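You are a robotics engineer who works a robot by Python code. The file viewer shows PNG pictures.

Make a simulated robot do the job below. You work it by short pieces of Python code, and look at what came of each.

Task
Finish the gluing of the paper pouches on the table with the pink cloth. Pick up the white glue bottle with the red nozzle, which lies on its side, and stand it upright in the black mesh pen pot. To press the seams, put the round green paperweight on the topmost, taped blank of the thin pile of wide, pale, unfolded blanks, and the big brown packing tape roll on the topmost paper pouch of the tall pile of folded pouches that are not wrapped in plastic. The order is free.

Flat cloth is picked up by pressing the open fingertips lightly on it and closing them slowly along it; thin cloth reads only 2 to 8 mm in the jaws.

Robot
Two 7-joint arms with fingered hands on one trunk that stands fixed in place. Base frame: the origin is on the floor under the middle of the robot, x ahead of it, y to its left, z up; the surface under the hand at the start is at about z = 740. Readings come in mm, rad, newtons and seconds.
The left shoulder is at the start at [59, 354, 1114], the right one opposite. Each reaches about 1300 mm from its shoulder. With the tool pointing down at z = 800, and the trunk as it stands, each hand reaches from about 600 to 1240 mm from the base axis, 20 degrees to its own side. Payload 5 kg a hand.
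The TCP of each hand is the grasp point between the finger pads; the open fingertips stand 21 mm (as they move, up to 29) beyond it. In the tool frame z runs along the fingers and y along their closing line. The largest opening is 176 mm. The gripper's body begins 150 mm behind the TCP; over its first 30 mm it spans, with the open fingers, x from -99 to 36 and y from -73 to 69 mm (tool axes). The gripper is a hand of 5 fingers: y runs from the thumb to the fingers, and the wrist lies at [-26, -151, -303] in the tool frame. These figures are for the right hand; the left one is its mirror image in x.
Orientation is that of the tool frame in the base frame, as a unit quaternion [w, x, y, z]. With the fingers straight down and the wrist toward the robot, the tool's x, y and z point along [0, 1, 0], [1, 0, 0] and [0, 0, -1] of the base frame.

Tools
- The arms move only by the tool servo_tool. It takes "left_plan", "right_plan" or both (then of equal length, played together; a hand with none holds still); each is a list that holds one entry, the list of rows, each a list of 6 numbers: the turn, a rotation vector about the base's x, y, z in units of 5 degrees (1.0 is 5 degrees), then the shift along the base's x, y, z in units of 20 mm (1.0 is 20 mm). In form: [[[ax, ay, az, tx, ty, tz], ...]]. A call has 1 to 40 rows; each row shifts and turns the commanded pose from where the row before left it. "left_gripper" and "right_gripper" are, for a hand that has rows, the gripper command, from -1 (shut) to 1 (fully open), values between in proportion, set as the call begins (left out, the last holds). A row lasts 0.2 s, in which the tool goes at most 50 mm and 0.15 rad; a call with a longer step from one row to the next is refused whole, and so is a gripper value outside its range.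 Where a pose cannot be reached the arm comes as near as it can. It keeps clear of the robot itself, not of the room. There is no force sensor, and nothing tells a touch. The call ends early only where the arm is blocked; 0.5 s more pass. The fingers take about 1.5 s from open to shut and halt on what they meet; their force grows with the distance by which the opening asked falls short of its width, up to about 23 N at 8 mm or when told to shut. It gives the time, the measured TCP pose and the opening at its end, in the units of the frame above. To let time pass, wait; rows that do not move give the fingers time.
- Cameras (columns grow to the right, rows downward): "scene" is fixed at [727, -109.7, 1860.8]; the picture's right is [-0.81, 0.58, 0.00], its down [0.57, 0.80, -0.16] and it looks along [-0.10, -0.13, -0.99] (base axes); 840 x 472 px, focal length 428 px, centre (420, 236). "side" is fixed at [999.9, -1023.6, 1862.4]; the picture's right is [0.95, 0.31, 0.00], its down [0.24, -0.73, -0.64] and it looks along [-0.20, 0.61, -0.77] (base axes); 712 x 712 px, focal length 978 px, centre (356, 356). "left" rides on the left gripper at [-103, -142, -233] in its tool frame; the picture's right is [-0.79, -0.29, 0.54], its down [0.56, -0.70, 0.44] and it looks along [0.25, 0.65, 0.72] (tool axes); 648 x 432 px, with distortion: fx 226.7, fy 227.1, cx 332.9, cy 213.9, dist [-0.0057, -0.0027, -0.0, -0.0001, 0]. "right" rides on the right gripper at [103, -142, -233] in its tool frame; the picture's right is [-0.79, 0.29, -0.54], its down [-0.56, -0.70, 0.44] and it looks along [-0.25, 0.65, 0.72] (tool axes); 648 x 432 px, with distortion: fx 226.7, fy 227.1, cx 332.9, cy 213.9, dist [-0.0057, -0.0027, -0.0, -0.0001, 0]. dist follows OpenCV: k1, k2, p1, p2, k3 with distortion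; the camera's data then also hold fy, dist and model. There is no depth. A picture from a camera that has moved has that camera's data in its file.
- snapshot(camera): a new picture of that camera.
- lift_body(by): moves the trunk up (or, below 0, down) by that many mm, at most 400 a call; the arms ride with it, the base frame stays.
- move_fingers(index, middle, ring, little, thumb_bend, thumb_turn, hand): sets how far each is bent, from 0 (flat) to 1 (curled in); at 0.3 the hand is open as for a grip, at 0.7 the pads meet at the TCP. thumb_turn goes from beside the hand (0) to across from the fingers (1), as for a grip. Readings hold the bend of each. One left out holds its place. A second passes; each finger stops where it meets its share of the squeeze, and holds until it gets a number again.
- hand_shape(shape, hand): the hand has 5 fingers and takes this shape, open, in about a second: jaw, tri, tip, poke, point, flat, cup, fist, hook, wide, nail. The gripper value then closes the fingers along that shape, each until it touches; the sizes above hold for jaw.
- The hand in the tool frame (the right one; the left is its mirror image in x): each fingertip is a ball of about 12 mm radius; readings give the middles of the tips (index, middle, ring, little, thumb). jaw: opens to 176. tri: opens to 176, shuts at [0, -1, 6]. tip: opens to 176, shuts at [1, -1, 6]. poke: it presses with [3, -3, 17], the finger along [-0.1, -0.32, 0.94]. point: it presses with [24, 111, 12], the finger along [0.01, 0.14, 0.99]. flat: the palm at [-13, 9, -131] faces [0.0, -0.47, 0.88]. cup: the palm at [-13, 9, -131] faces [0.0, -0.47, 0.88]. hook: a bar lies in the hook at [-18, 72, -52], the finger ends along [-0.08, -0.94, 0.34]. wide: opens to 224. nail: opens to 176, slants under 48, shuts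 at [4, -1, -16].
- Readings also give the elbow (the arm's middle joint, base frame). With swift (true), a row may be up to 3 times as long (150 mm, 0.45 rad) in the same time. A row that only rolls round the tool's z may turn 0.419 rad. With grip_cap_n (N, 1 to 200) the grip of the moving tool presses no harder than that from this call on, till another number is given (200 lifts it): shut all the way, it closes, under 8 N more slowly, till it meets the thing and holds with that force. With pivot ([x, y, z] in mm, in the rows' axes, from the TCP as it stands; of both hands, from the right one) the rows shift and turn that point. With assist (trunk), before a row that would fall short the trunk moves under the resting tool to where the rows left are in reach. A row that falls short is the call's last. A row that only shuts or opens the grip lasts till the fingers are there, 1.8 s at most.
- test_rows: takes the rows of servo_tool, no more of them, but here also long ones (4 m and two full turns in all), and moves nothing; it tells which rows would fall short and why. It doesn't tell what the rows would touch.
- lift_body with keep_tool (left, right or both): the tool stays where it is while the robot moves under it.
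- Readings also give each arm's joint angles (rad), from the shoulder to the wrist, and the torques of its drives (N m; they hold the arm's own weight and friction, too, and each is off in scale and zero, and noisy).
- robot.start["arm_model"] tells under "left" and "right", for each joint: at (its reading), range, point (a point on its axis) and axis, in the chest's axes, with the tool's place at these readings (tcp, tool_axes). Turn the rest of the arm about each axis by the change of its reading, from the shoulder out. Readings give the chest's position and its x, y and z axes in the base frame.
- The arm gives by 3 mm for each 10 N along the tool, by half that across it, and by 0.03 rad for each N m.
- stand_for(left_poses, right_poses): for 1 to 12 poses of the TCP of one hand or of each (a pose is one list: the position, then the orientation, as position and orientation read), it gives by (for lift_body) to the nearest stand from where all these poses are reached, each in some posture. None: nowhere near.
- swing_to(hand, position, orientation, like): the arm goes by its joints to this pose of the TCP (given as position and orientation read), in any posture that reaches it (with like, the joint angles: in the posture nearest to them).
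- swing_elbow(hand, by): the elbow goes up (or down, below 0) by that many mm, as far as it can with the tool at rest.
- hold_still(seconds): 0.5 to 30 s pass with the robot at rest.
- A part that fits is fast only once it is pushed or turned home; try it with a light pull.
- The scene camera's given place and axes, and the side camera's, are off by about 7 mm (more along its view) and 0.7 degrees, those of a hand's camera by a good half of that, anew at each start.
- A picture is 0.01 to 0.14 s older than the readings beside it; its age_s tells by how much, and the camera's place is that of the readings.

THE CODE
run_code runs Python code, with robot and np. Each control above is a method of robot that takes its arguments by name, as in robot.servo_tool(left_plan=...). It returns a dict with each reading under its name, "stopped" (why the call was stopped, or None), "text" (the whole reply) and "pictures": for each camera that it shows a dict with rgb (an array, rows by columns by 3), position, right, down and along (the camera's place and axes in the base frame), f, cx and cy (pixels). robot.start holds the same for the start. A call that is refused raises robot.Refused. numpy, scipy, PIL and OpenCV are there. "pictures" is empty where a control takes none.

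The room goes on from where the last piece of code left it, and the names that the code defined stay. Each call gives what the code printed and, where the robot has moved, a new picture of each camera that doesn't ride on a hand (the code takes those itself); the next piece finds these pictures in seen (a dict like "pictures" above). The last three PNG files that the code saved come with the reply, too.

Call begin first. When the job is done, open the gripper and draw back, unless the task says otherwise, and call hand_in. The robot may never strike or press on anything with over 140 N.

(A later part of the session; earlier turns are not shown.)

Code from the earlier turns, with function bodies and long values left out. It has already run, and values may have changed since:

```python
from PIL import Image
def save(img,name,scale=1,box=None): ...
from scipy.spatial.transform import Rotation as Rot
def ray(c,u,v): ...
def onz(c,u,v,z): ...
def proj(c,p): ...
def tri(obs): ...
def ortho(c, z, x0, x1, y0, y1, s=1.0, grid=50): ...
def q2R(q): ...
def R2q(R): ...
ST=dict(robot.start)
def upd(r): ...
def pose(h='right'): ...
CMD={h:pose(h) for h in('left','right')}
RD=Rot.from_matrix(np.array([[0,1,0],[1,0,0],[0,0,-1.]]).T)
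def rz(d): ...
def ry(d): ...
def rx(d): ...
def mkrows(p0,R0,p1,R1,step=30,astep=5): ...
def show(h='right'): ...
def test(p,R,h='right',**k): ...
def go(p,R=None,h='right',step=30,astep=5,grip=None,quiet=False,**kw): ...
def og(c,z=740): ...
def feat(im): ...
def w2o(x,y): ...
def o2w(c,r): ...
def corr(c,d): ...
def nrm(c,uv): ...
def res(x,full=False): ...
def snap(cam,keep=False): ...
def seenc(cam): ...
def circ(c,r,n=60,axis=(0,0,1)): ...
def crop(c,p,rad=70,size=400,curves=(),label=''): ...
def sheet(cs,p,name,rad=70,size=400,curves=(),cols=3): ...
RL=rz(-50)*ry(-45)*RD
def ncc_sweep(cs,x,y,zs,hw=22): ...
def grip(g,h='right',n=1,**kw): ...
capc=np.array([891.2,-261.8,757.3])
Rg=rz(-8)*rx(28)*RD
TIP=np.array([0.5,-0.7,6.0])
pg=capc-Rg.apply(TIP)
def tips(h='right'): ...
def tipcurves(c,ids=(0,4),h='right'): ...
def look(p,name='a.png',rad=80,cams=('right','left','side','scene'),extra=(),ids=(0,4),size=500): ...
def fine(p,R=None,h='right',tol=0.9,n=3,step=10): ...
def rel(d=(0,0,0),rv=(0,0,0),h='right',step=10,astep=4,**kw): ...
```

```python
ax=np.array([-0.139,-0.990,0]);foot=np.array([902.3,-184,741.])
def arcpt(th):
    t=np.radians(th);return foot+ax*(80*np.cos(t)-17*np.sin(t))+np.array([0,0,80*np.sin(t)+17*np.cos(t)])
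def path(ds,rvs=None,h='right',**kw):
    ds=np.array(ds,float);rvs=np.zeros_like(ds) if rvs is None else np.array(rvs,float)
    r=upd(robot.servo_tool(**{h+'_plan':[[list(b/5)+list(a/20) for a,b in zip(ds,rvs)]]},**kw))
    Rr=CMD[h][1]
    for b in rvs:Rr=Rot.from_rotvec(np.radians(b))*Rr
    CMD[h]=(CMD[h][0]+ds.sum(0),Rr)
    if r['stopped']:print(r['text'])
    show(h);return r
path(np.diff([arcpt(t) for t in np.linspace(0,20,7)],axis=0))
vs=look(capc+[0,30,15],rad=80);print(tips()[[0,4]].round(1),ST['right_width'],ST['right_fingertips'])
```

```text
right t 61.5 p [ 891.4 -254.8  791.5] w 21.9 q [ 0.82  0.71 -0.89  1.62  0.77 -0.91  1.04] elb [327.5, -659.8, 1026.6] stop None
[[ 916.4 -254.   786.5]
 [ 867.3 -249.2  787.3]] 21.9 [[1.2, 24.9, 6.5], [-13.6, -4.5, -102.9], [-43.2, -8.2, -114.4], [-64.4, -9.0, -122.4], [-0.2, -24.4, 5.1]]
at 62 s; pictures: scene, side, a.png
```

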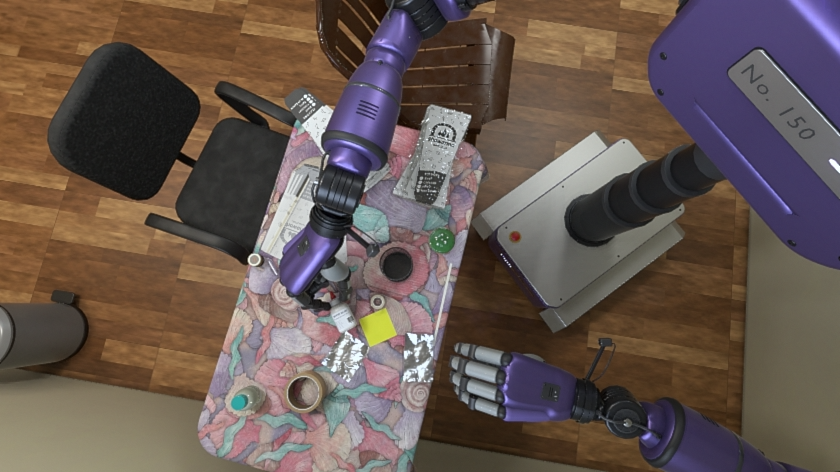

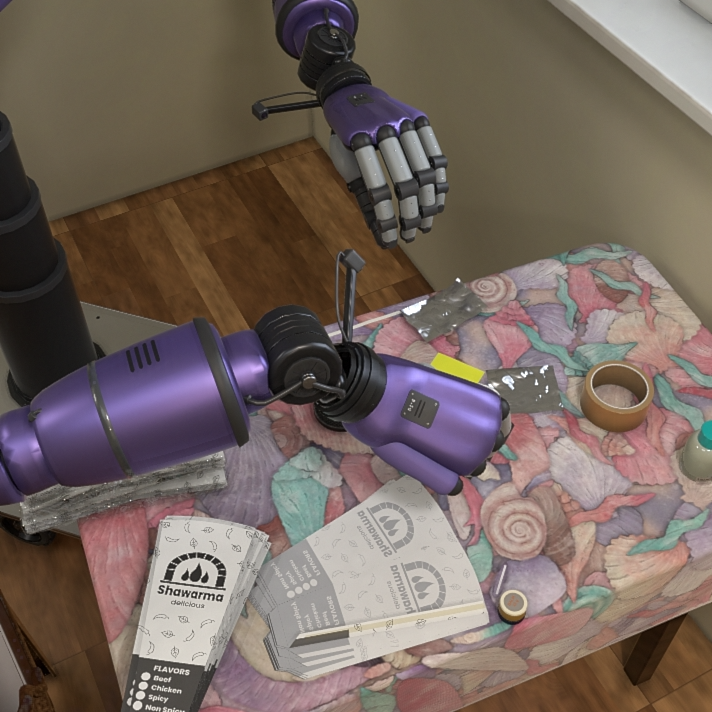

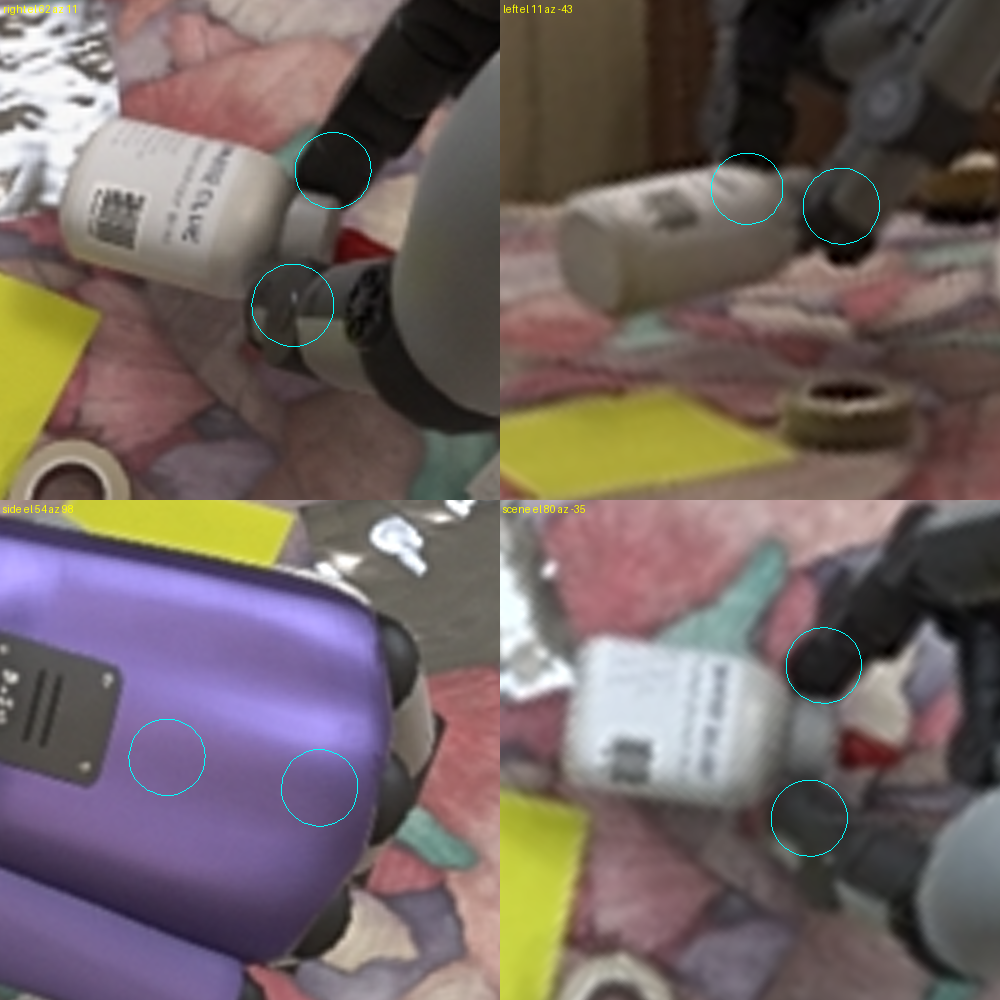

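```python
rel([20,-10,70],step=12,grip_cap_n=10)
go([620,210,860],RL,'left')
vs=look(pose()[0]+[0,30,-5],rad=80);print(ST['right_width'],ST['right_fingertips'])
for yaw in(-8,10,25):
    print(yaw);test([950,-275,850],rz(yaw)*rx(-58)*RD)
```

```text
right t 63.9 p [ 913.4 -264.   861.6] w 21.5 q [ 0.92  0.72 -0.87  1.62  0.85 -0.99  1.01] elb [349.8, -662.9, 1059.5] stop None
left t 65.7 p [622.5 208.2 862. ] w 34.6 q [ 0.19  1.1  -0.7   2.15 -0.44  0.04  1.31] elb [95.8, 788.0, 1052.0] stop None
  err [ 2.5 -1.8  2. ] [-0.39 -0.43 -0.03]
21.5 [[0.7, 23.7, 7.2], [-13.6, -4.5, -102.9], [-43.9, -7.6, -114.8], [-64.4, -9.0, -122.4], [-0.2, -24.4, 5.1]]
-8
every row is in reach
right fingertips at the last pose, as now bent (base frame): [[972.0, -284.0, 846.0], [956.0, -195.0, 918.0], [951.0, -200.0, 950.0], [949.0, -204.0, 972.0], [923.0, -276.0, 849.0]]
10
every row is in reach
right fingertips at the last pose, as now bent (base frame): [[973.0, -277.0, 846.0], [931.0, -197.0, 918.0], [928.0, -203.0, 950.0], [928.0, -208.0, 972.0], [925.0, -283.0, 849.0]]
25
every row is in reach
right fingertips at the last pose, as now bent (base frame): [[973.0, -271.0, 846.0], [911.0, -205.0, 917.0], [910.0, -212.0, 949.0], [911.0, -216.0, 971.0], [928.0, -290.0, 848.0]]
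at 66 s; pictures: scene, side, a.png
```

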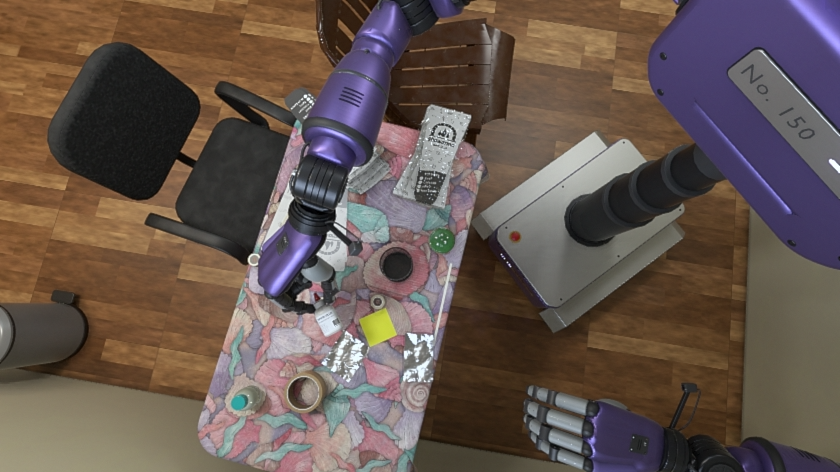

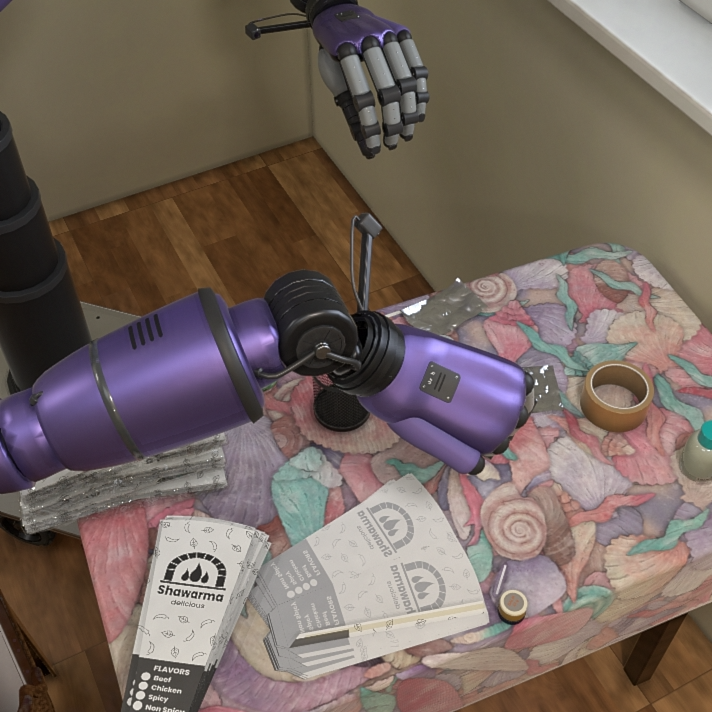

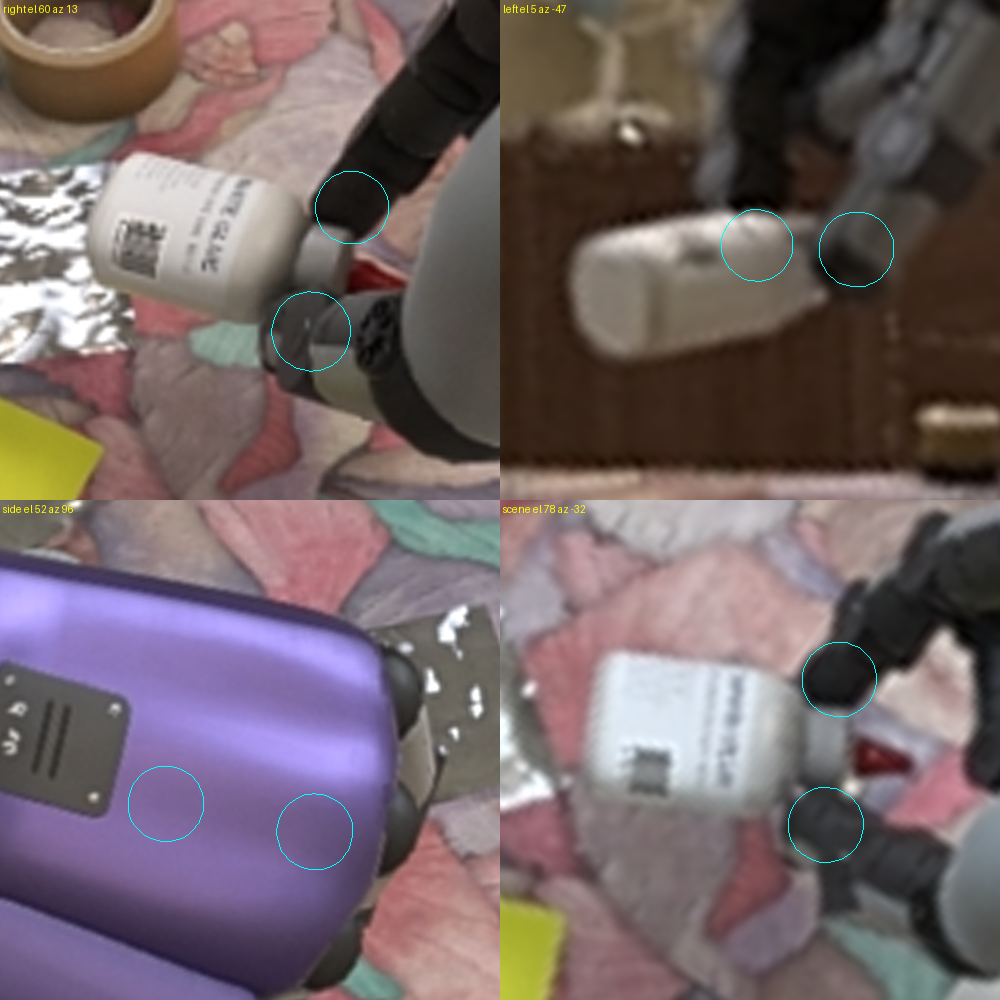

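```python
go([935,-272,870],rz(0)*rx(-15)*RD,astep=3.5)
go([950,-275,860],rz(10)*rx(-52)*RD,astep=3.5)
vs=look(pose()[0]+[0,0,-40],rad=80);print(ST['right_width'],ST['right_fingertips'])
save(snap('right')['rgb'],'r.png',1.5)
```

```text
right t 69.3 p [ 934.6 -270.5  870.8] w 21.5 q [ 1.22  0.49 -1.2   1.49  0.53 -1.46  0.82] elb [458.4, -559.0, 1133.9] stop None
  err [-0.4  1.5  0.8] [-0.27 -0.2  -0.3 ]
right t 72.0 p [ 950.2 -275.2  861. ] w 21.1 q [ 1.29  0.3  -1.53  1.35  0.23 -1.61  0.61] elb [496.4, -464.2, 1142.9] stop None
  err [ 0.2 -0.2  1. ] [0.13 0.16 0.3 ]
21.1 [[0.7, 23.7, 7.2], [-13.6, -4.5, -102.9], [-43.9, -7.6, -114.8], [-64.4, -9.0, -122.4], [-0.7, -24.8, 4.8]]
at 72 s; pictures: scene, side, a.png, r.png
```

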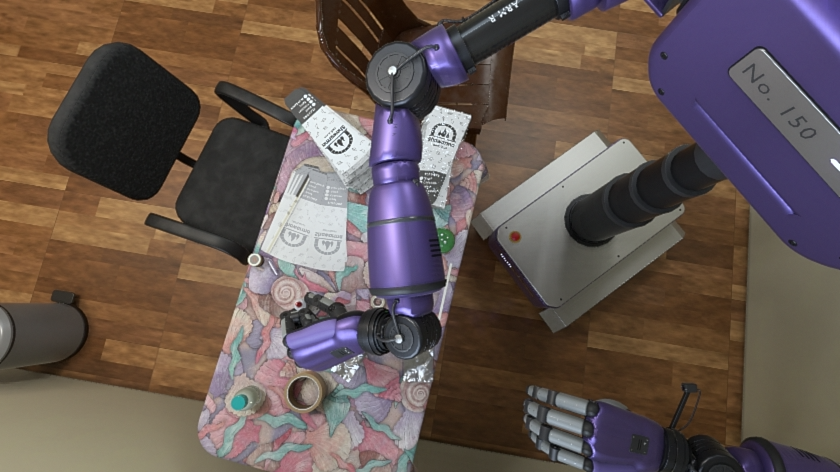

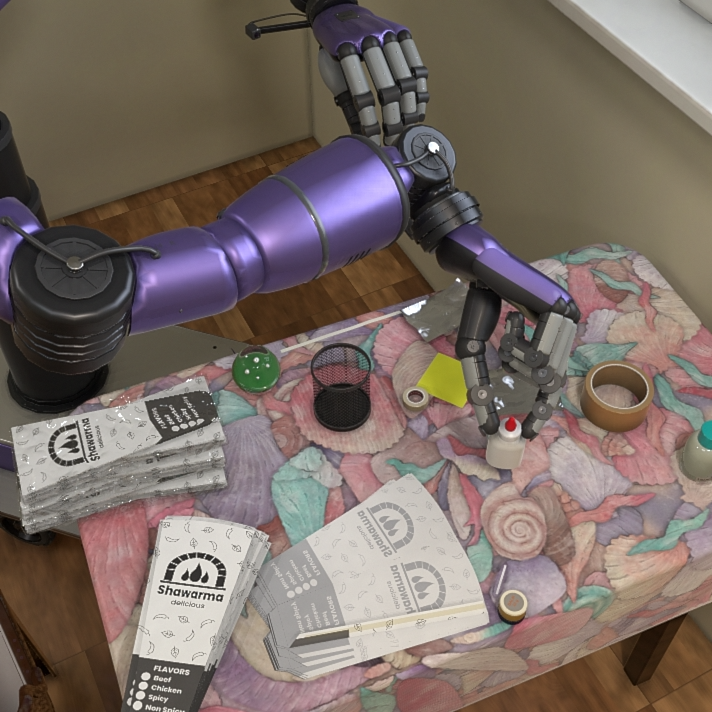

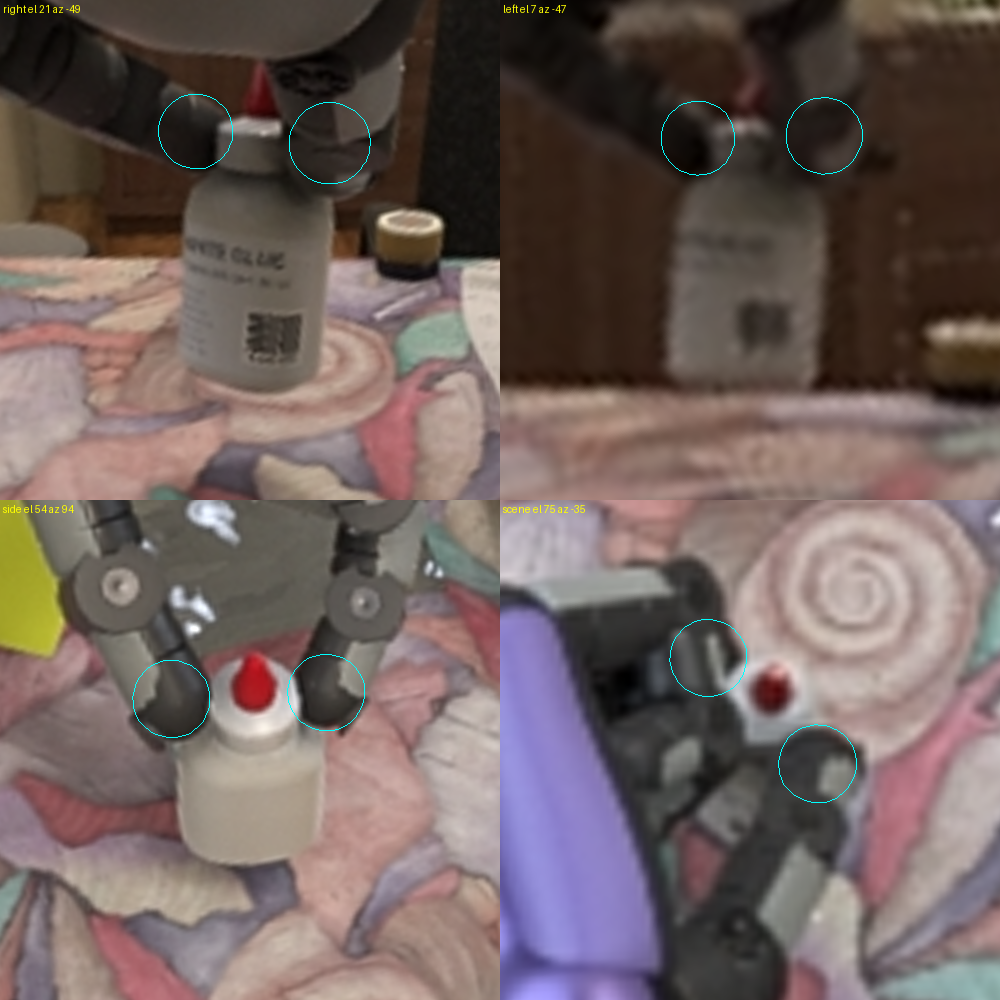

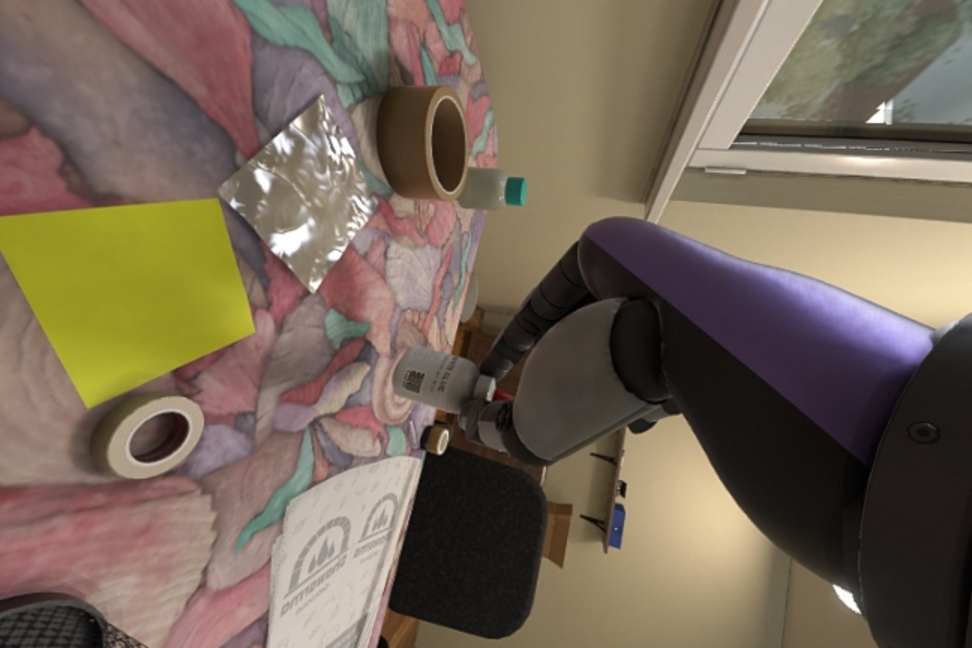

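```python
rel(rv=[-4,-1.0,0],astep=2)
upd(robot.hold_still(seconds=0.5))
def bottle(base,yaw,tilt=(0,0)):
    R=Rot.from_rotvec(np.radians([tilt[0],tilt[1],0]))*rz(yaw);t=np.linspace(0,2*np.pi,50);out=[]
    for z,a,b in[(2,23,15),(56,24,16),(72,14,14),(86,14,14),(87,6.5,6.5),(106,2.5,2.5)]:
        out.append(np.array(base)+R.apply(np.stack([a*np.cos(t),b*np.sin(t),np.full_like(t,z)],1)))
    out.append(np.array(base)+R.apply([[0,0,0],[0,0,106]]))
    return out
cs=[snap(k) for k in('right','left','side','scene')]
pc=pose()[0]+[0,0,-35]
vs=sheet(cs,pc,'a.png',65,560,(),2)
```

```text
right t 73.5 p [ 950.6 -275.4  860.8] w 21.1 q [ 1.31  0.27 -1.58  1.32  0.21 -1.64  0.61] elb [495.4, -449.2, 1144.5] stop None
at 74 s; pictures: scene, side, a.png
```

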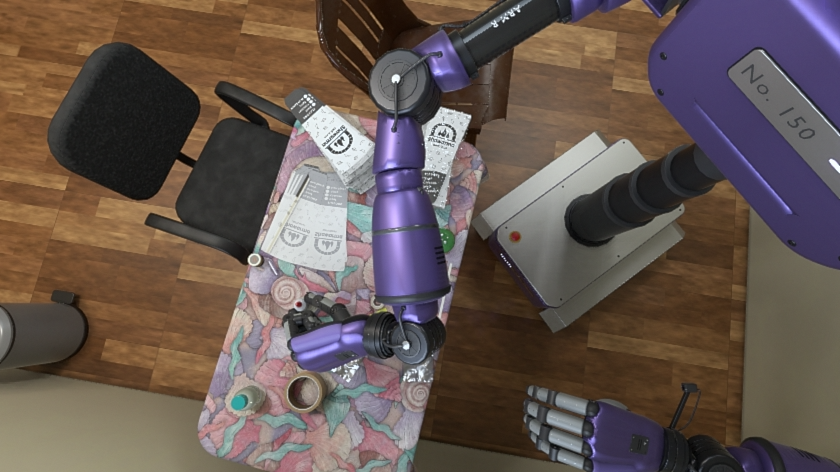

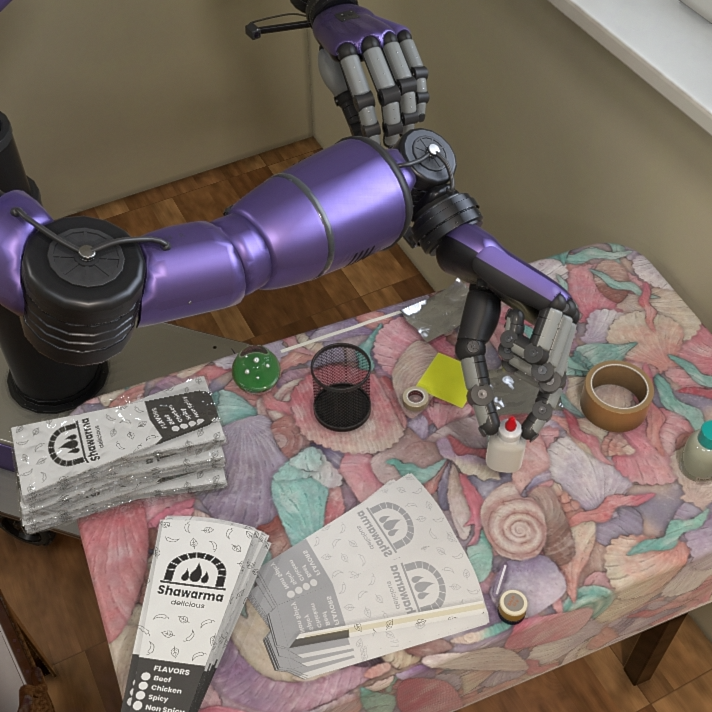

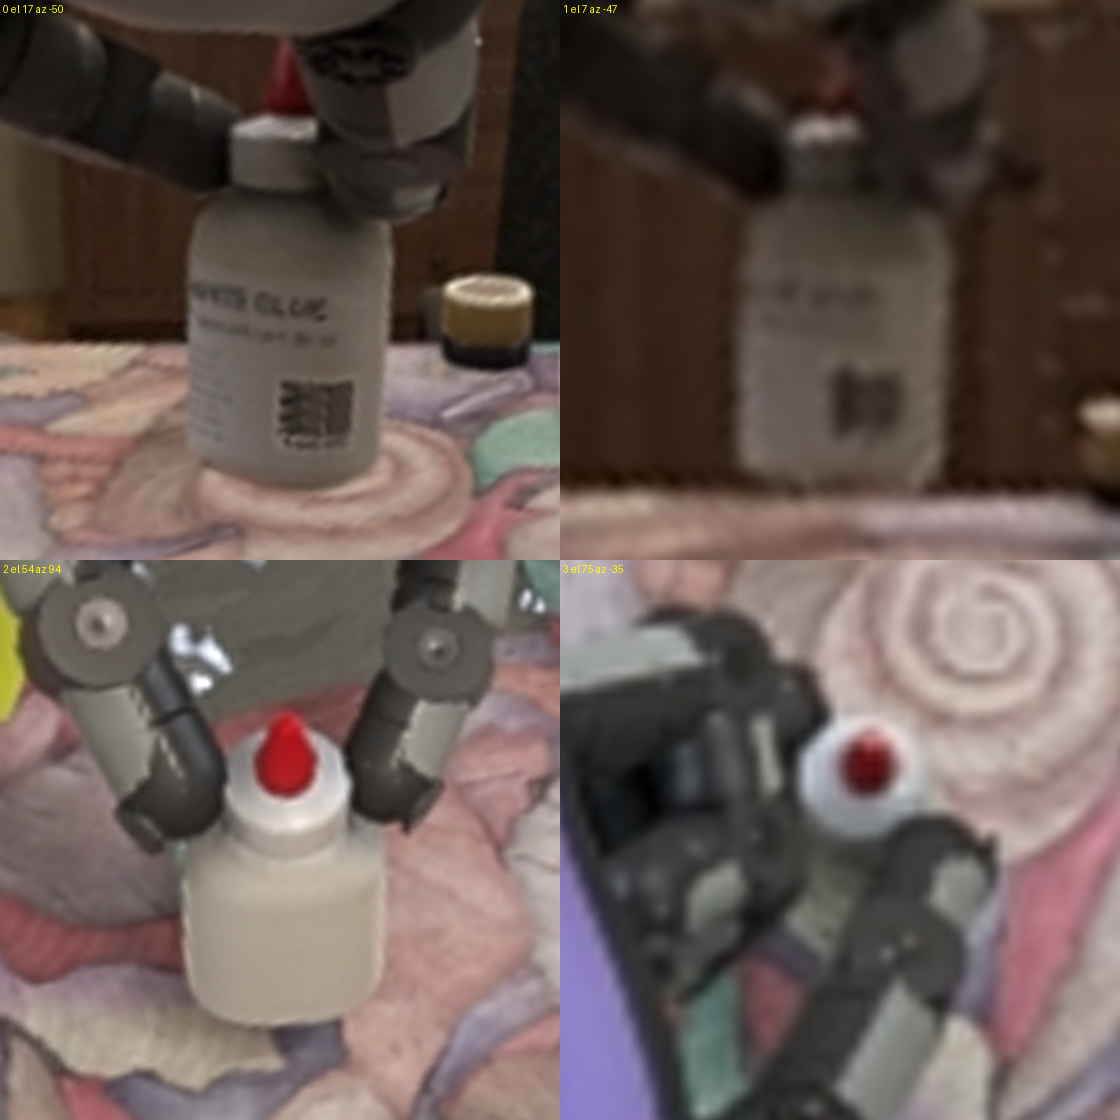

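```python
pt,e=tri([(vs[0],289,113),(vs[2],287,773-560),(vs[3],866-560,775-560),(vs[1],838-560,115)]);print(pt,e,tips()[[0,4]].round(1))
base=pt-[0,0,87]
sheet(cs,pc,'a.png',65,560,bottle(base,5),2);
```

```text
[ 953.00444905 -282.51313791  862.75991363] [0.5, 1.3, 2.2, 3.0] [[ 974.6 -277.   855.9]
 [ 926.6 -284.3  858.4]]
at 74 s; pictures: a.png
```

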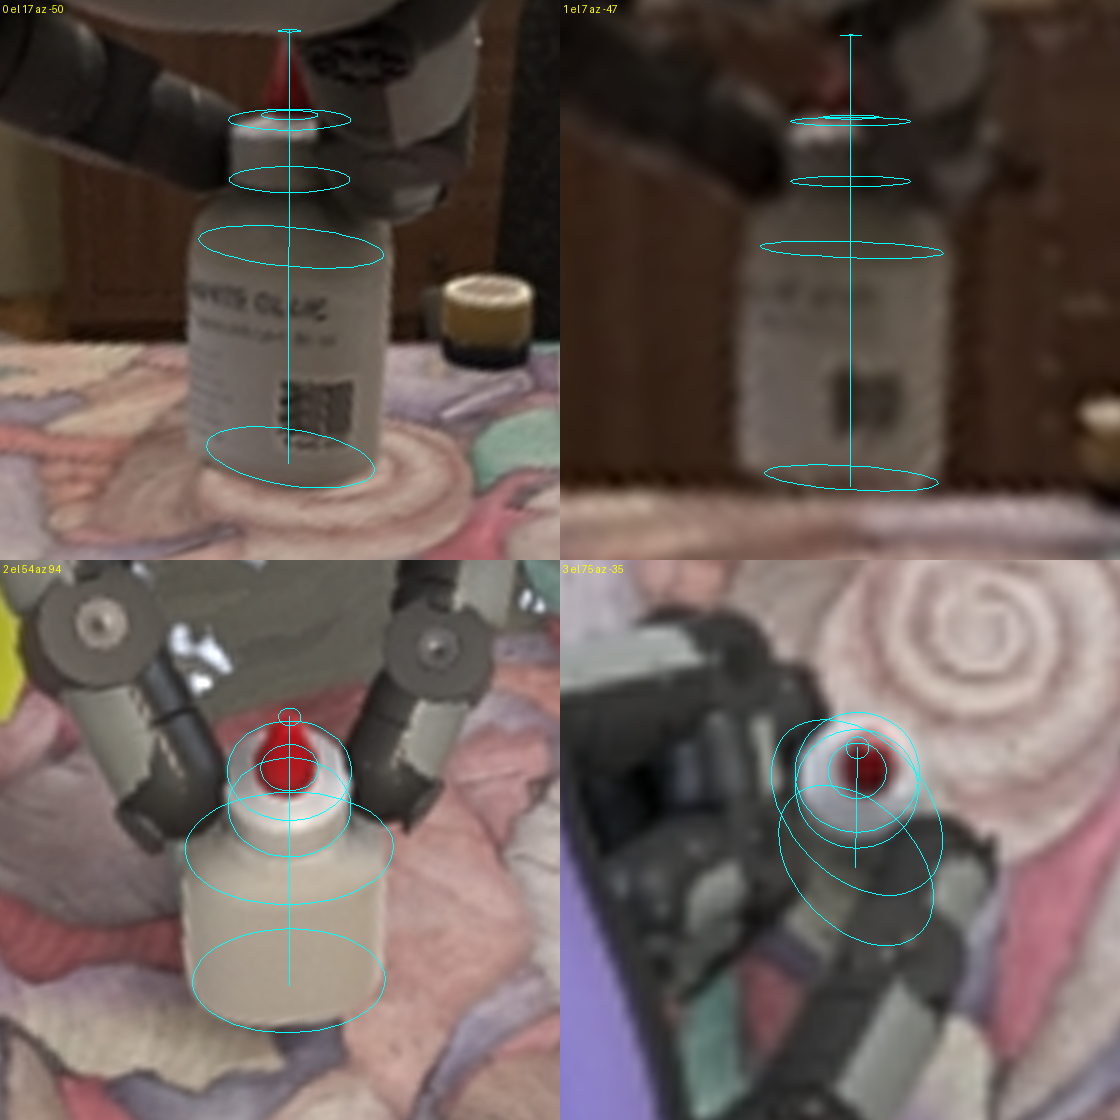

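```python
rel([0,0,-25],step=7);rel([0,0,-6],step=3)
upd(robot.hold_still(seconds=0.5))
b1=base+[0,0,-31]
cs=[snap(k) for k in('right','left','side')]
vs=sheet(cs[:2],b1+[0,0,25],'a.png',50,600,bottle([b1[0],b1[1],741],5)[:1],2);print(ST['right_joint torques'])
```

```text
right t 75.2 p [ 951.  -278.1  834.4] w 21.1 q [ 1.28  0.26 -1.58  1.29  0.18 -1.61  0.62] elb [493.2, -447.8, 1131.2] stop None
right t 75.8 p [ 950.7 -276.7  830.1] w 21.1 q [ 1.27  0.26 -1.58  1.29  0.18 -1.61  0.63] elb [494.3, -449.2, 1129.0] stop None
[80.91, 0.83, 29.65, 7.24, -6.91, -1.52, 0.7]
at 76 s; pictures: scene, side, a.png
```

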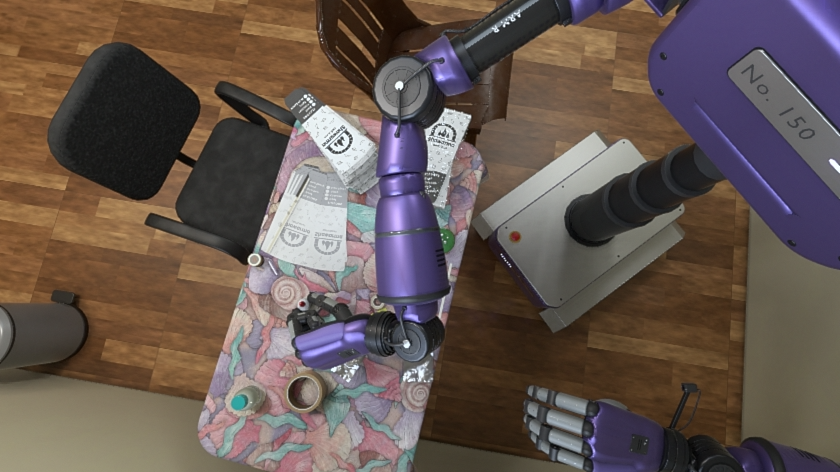

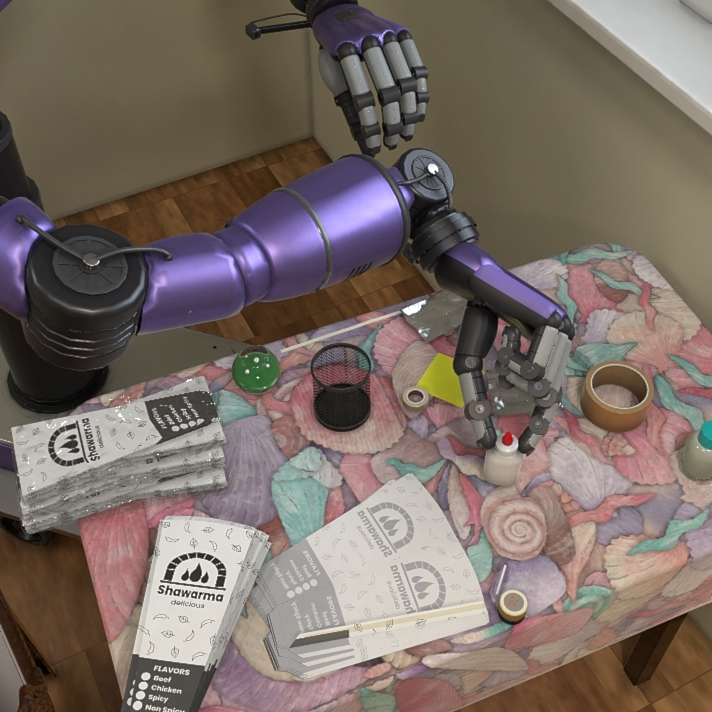

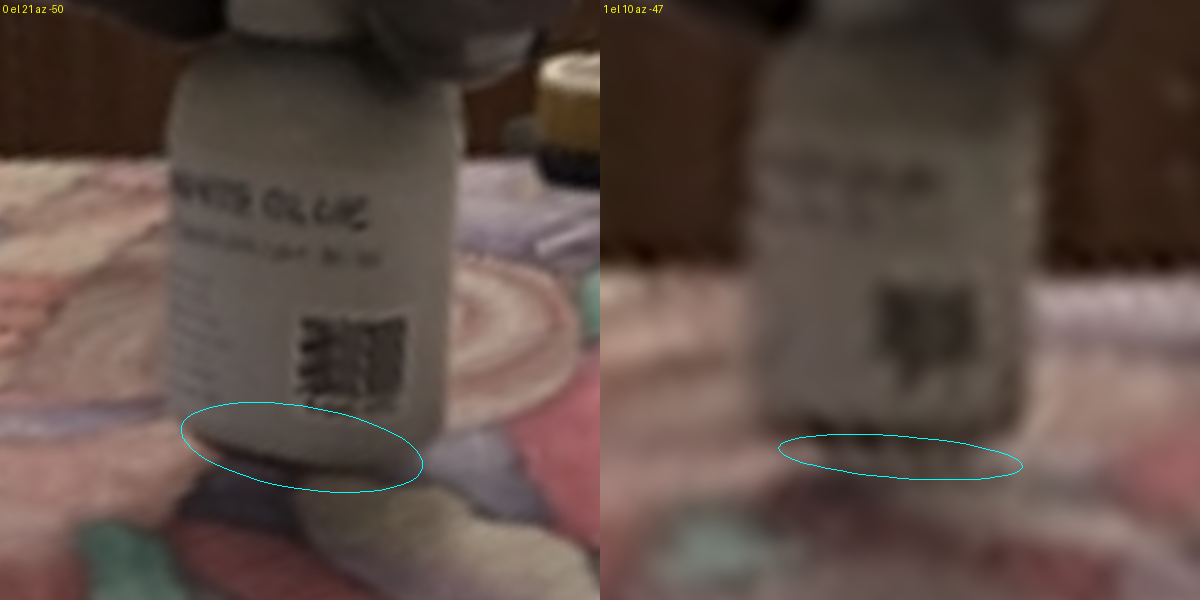

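```python
ims=[]
for dz in(-2.5,-2,-1.5):
    rel([0,0,dz],step=2);upd(robot.hold_still(seconds=0.5));print(ST['right_joint torques'],ST['right_fingertips'][0],ST['right_fingertips'][4])
    c=snap('right');ims.append(crop(c,[b1[0],b1[1],790],65,440,bottle([b1[0],b1[1],741],5)[:1])[0])
S=Image.new('RGB',(1320,440))
for i,im in enumerate(ims):S.paste(im,(440*i,0))
S.save('a.png')
```

```text
right t 77.0 p [ 950.2 -276.4  827.6] w 21.1 q [ 1.27  0.26 -1.58  1.28  0.18 -1.61  0.63] elb [494.3, -444.9, 1128.2] stop None
[80.1, 0.43, 28.79, 5.48, -6.88, -1.52, 0.68] [0.7, 23.7, 7.2] [-0.7, -24.8, 4.8]
right t 78.1 p [ 950.9 -275.3  824.6] w 21.1 q [ 1.27  0.26 -1.58  1.28  0.18 -1.61  0.63] elb [495.3, -444.3, 1126.1] stop None
[81.09, 0.39, 28.11, 5.94, -6.92, -1.49, 0.57] [0.7, 23.7, 7.2] [-0.7, -24.8, 4.8]
right t 78.9 p [ 949.8 -275.4  825.6] w 21.1 q [ 1.26  0.26 -1.58  1.28  0.18 -1.61  0.63] elb [495.3, -444.3, 1126.1] stop None
[81.01, 0.37, 28.69, 6.92, -7.01, -1.61, 0.56] [0.7, 23.7, 7.2] [-0.7, -24.8, 4.8]
at 79 s; pictures: scene, side, a.png
```

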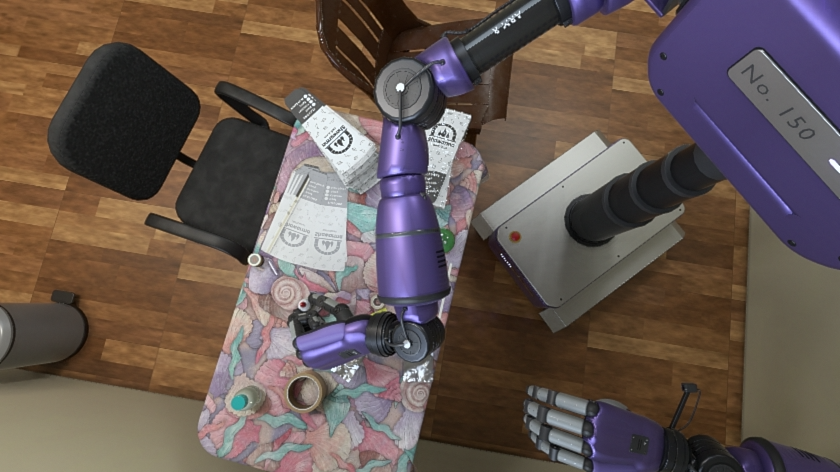

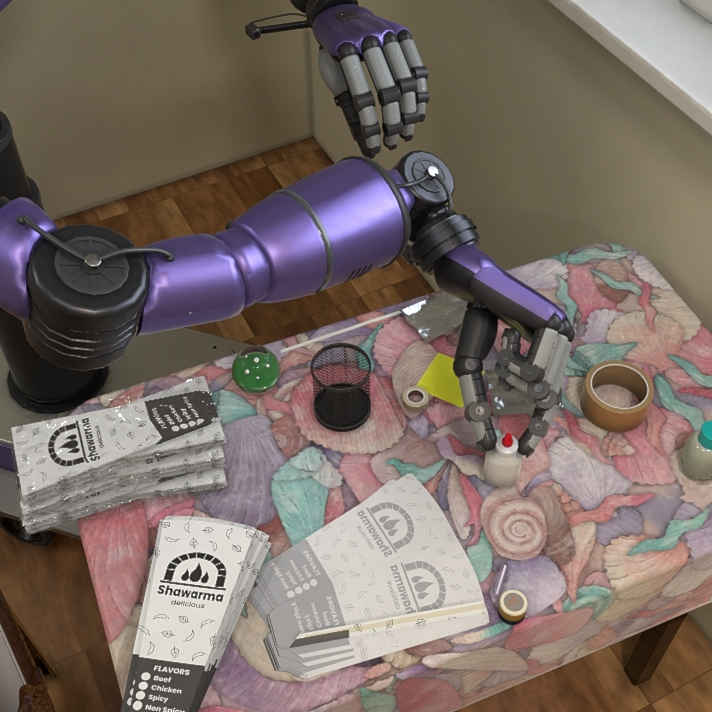

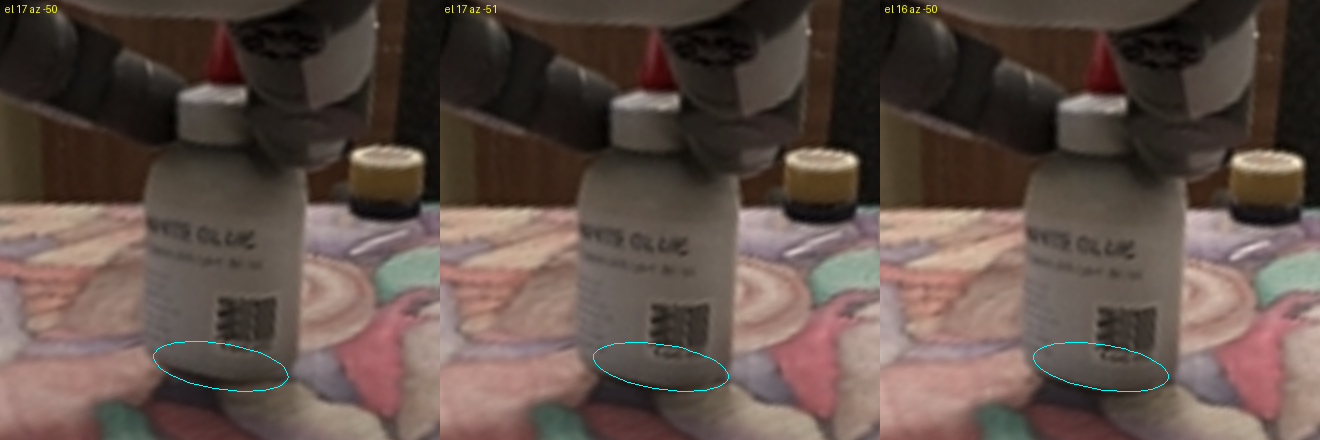

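```python
t0=np.array(ST['right_joint torques'])
rel([0,0,-2],step=1);upd(robot.hold_still(seconds=0.5));print(np.round(np.array(ST['right_joint torques'])-t0,2),ST['right_fingertips'][0],ST['right_fingertips'][4])
c=snap('right');crop(c,[b1[0],b1[1],790],65,600,bottle([b1[0],b1[1],741],5)[:1])[0].save('a.png')
```

```text
right t 80.3 p [ 950.4 -275.9  822.9] w 21.2 q [ 1.26  0.26 -1.58  1.27  0.17 -1.6   0.63] elb [492.3, -444.5, 1126.8] stop None
[-4.48  0.88 -1.98 -0.22  0.95  0.3   0.3 ] [1.4, 24.1, 6.5] [0.6, -25.4, 4.6]
at 81 s; pictures: scene, side, a.png
```

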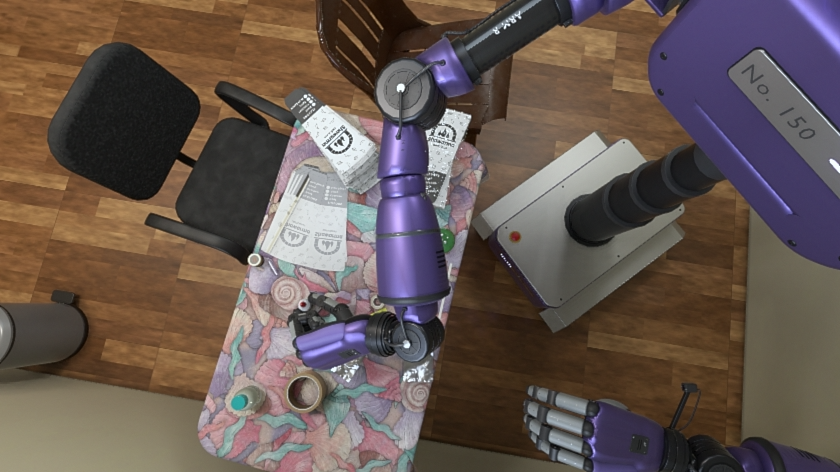

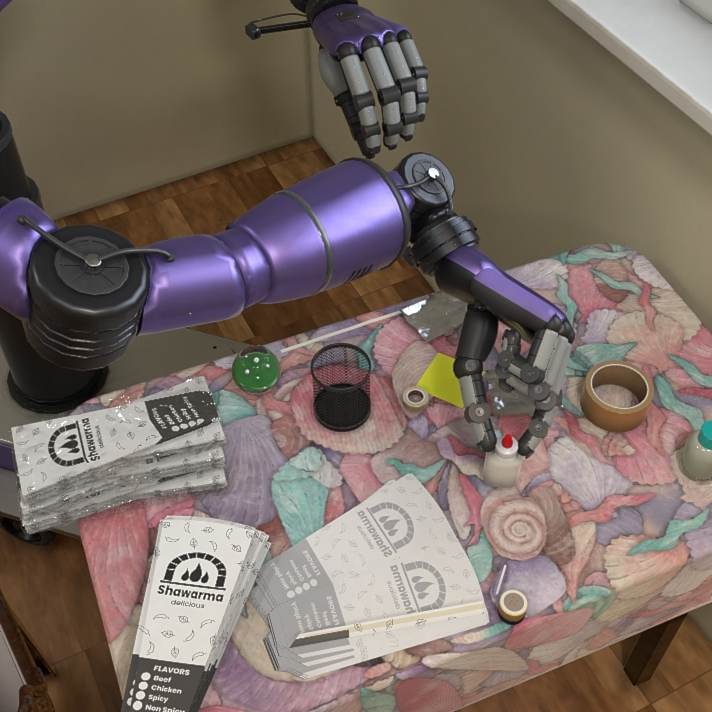

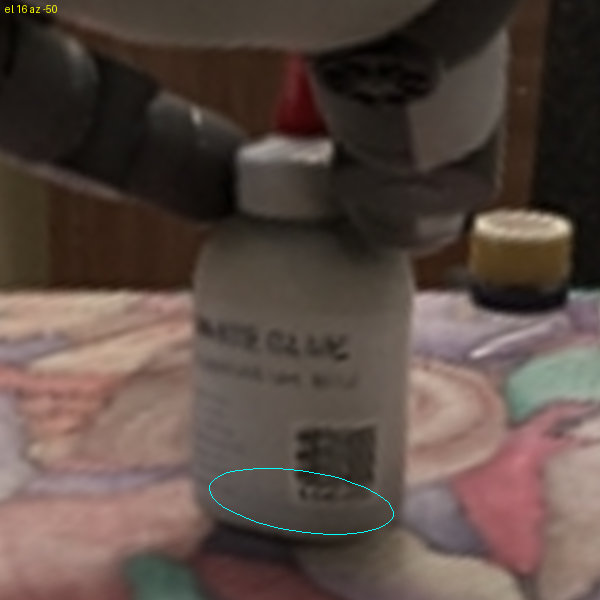

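```python
rel([0,0,0.8],step=1)
grip(-0.68,n=3);grip(-0.55,n=3);grip(-0.25,n=3)
p,R=pose()
rel(-R.apply([0,0,1])*40+[0,0,15],step=10)
rel([0,0,60],step=20)
vs=look([953,-282,795],rad=70,extra=bottle([953,-282,740],5))
```

```text
right t 81.1 p [ 950.2 -275.6  822.9] w 22.3 q [ 1.26  0.26 -1.58  1.28  0.17 -1.6   0.63] elb [492.9, -442.9, 1127.7] stop None
g -0.68 w 27.7 bend [0.63, 1.0, 1.0, 1.0, 0.64, 1.0] tips [[0.9, 26.4, 6.5], [-13.6, -4.5, -102.9], [-43.9, -7.6, -114.8], [-64.4, -9.0, -122.4], [0.3, -28.9, 5.0]]
g -0.55 w 39.3 bend [0.6, 0.93, 0.95, 0.96, 0.61, 1.0] tips [[0.6, 33.0, 6.9], [-14.8, -7.4, -83.1], [-44.5, -11.8, -97.9], [-63.5, -14.6, -107.6], [-0.2, -33.5, 5.1]]
g -0.25 w 62.5 bend [0.54, 0.93, 0.95, 0.96, 0.56, 1.0] tips [[1.4, 44.9, 6.6], [-15.7, -6.3, -81.8], [-44.2, -11.9, -97.1], [-63.5, -14.6, -107.6], [-1.1, -46.9, 4.8]]
right t 86.6 p [ 944.5 -244.2  861.8] w 62.5 q [ 1.3   0.22 -1.57  1.3   0.2  -1.66  0.61] elb [500.6, -428.8, 1140.8] stop None
right t 87.7 p [ 943.8 -242.9  921.8] w 62.5 q [ 1.36  0.24 -1.53  1.36  0.24 -1.72  0.56] elb [510.5, -440.2, 1169.7] stop None
at 88 s; pictures: scene, side, a.png
```

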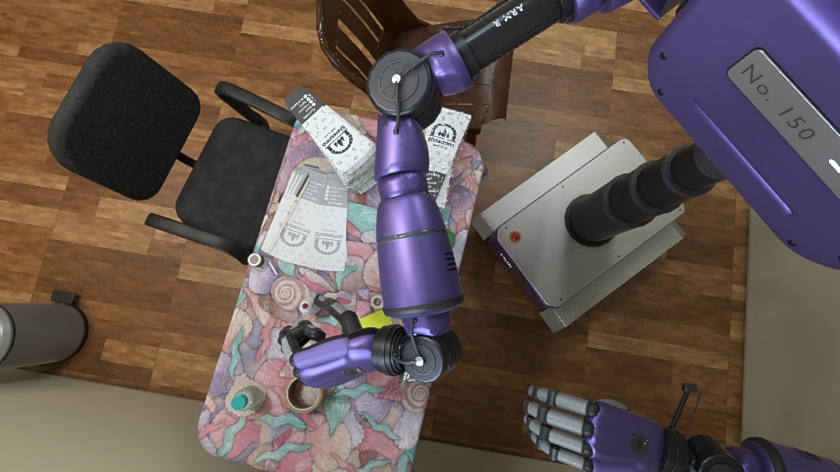

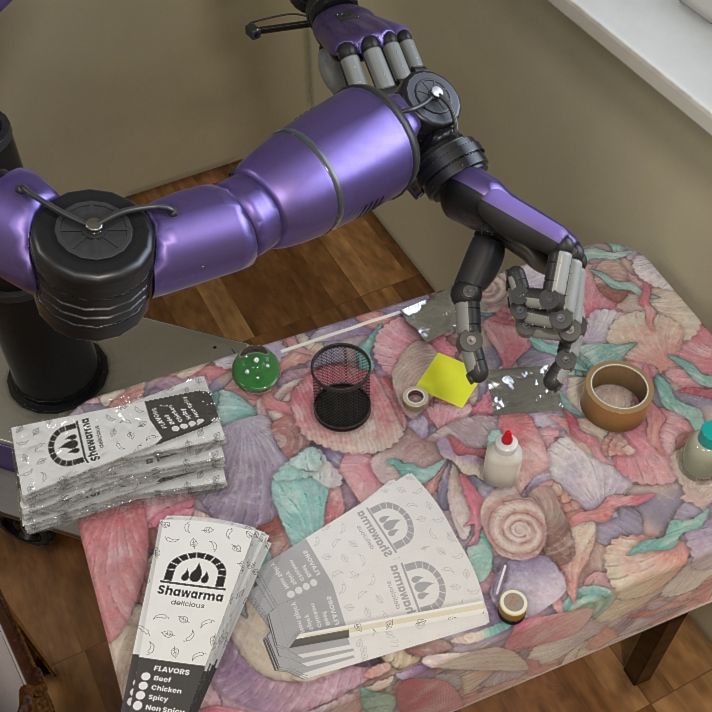

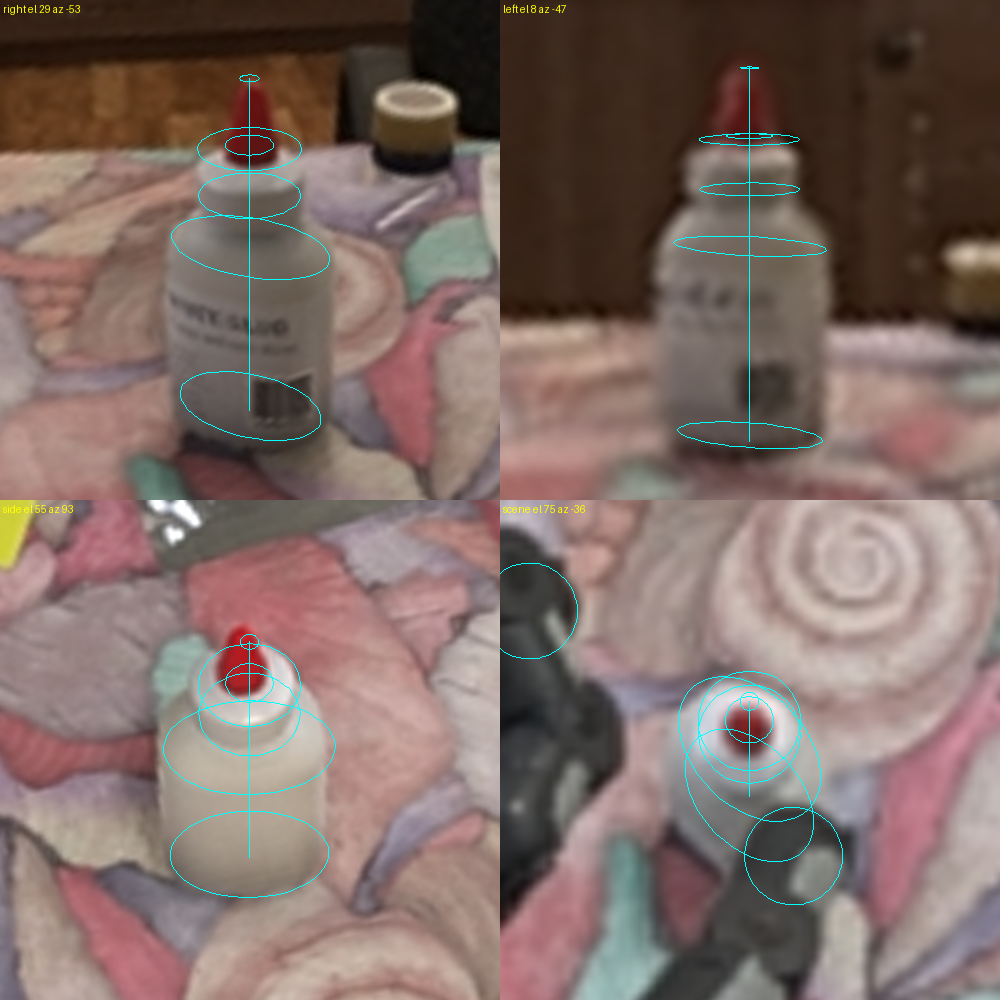

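```python
pn,e=tri([(vs[0],252,158),(vs[2],242,675-500),(vs[3],747-500,734-500),(vs[1],743-500,140)]);print('nozzle foot',pn,e)
pn2,e=tri([(vs[0],252,80),(vs[2],242,632-500)]);print('nozzle tip',pn2,e)
Rn=rz(40)*RD
test([950,-280,930],Rn)
go([950,-280,930],Rn,astep=5)
go([740,10,835],RL,'left')
grip(-0.65)
go([pn[0],pn[1],880],Rn,step=15)
vs=look([pn[0],pn[1],840],rad=55,extra=bottle([pn[0],pn[1],pn[2]-87],5)[3:]);print(tips()[[0,4]].round(1))
```

```text
nozzle foot [ 950.65491662 -278.66773937  825.75986734] [1.0, 0.1, 0.7, 1.4]
nozzle tip [ 950.64727437 -279.6260516   846.93213638] [0.2, 0.2]
every row is in reach
right fingertips at the last pose, as now bent (base frame): [[985.0, -251.0, 922.0], [957.0, -296.0, 1011.0], [970.0, -322.0, 1026.0], [980.0, -338.0, 1037.0], [915.0, -310.0, 924.0]]
right t 91.2 p [ 952.  -279.4  928.9] w 62.8 q [ 1.25  0.61 -1.04  1.31  1.28 -1.12 -0.14] elb [434.4, -616.3, 1161.2] stop None
  err [ 2.   0.6 -1.1] [ 0.42 -0.19  0.35]
left t 93.2 p [741.6  11.6 835.1] w 34.6 q [ 0.78  0.74 -1.26  1.89 -0.42 -0.21  1.36] elb [304.5, 665.9, 1014.4] stop None
  err [1.6 1.6 0.1] [-0.03  0.38 -0.28]
g -0.65 w 31.4 bend [0.63, 0.93, 0.95, 0.96, 0.63, 1.0] tips [[0.4, 26.6, 7.2], [-14.5, -6.4, -81.3], [-44.2, -11.9, -97.1], [-63.1, -14.4, -108.0], [0.0, -28.9, 5.2]]
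right t 95.6 p [ 951.1 -278.6  880.3] w 32.0 q [ 1.21  0.61 -1.07  1.29  1.26 -1.06 -0.15] elb [429.8, -616.3, 1144.5] stop None
  err [0.4 0.1 0.3] [ 0.05  0.1  -0.16]
[[ 971.1 -261.   873.6]
 [ 928.7 -296.9  875.6]]
at 96 s; pictures: scene, side, a.png
```

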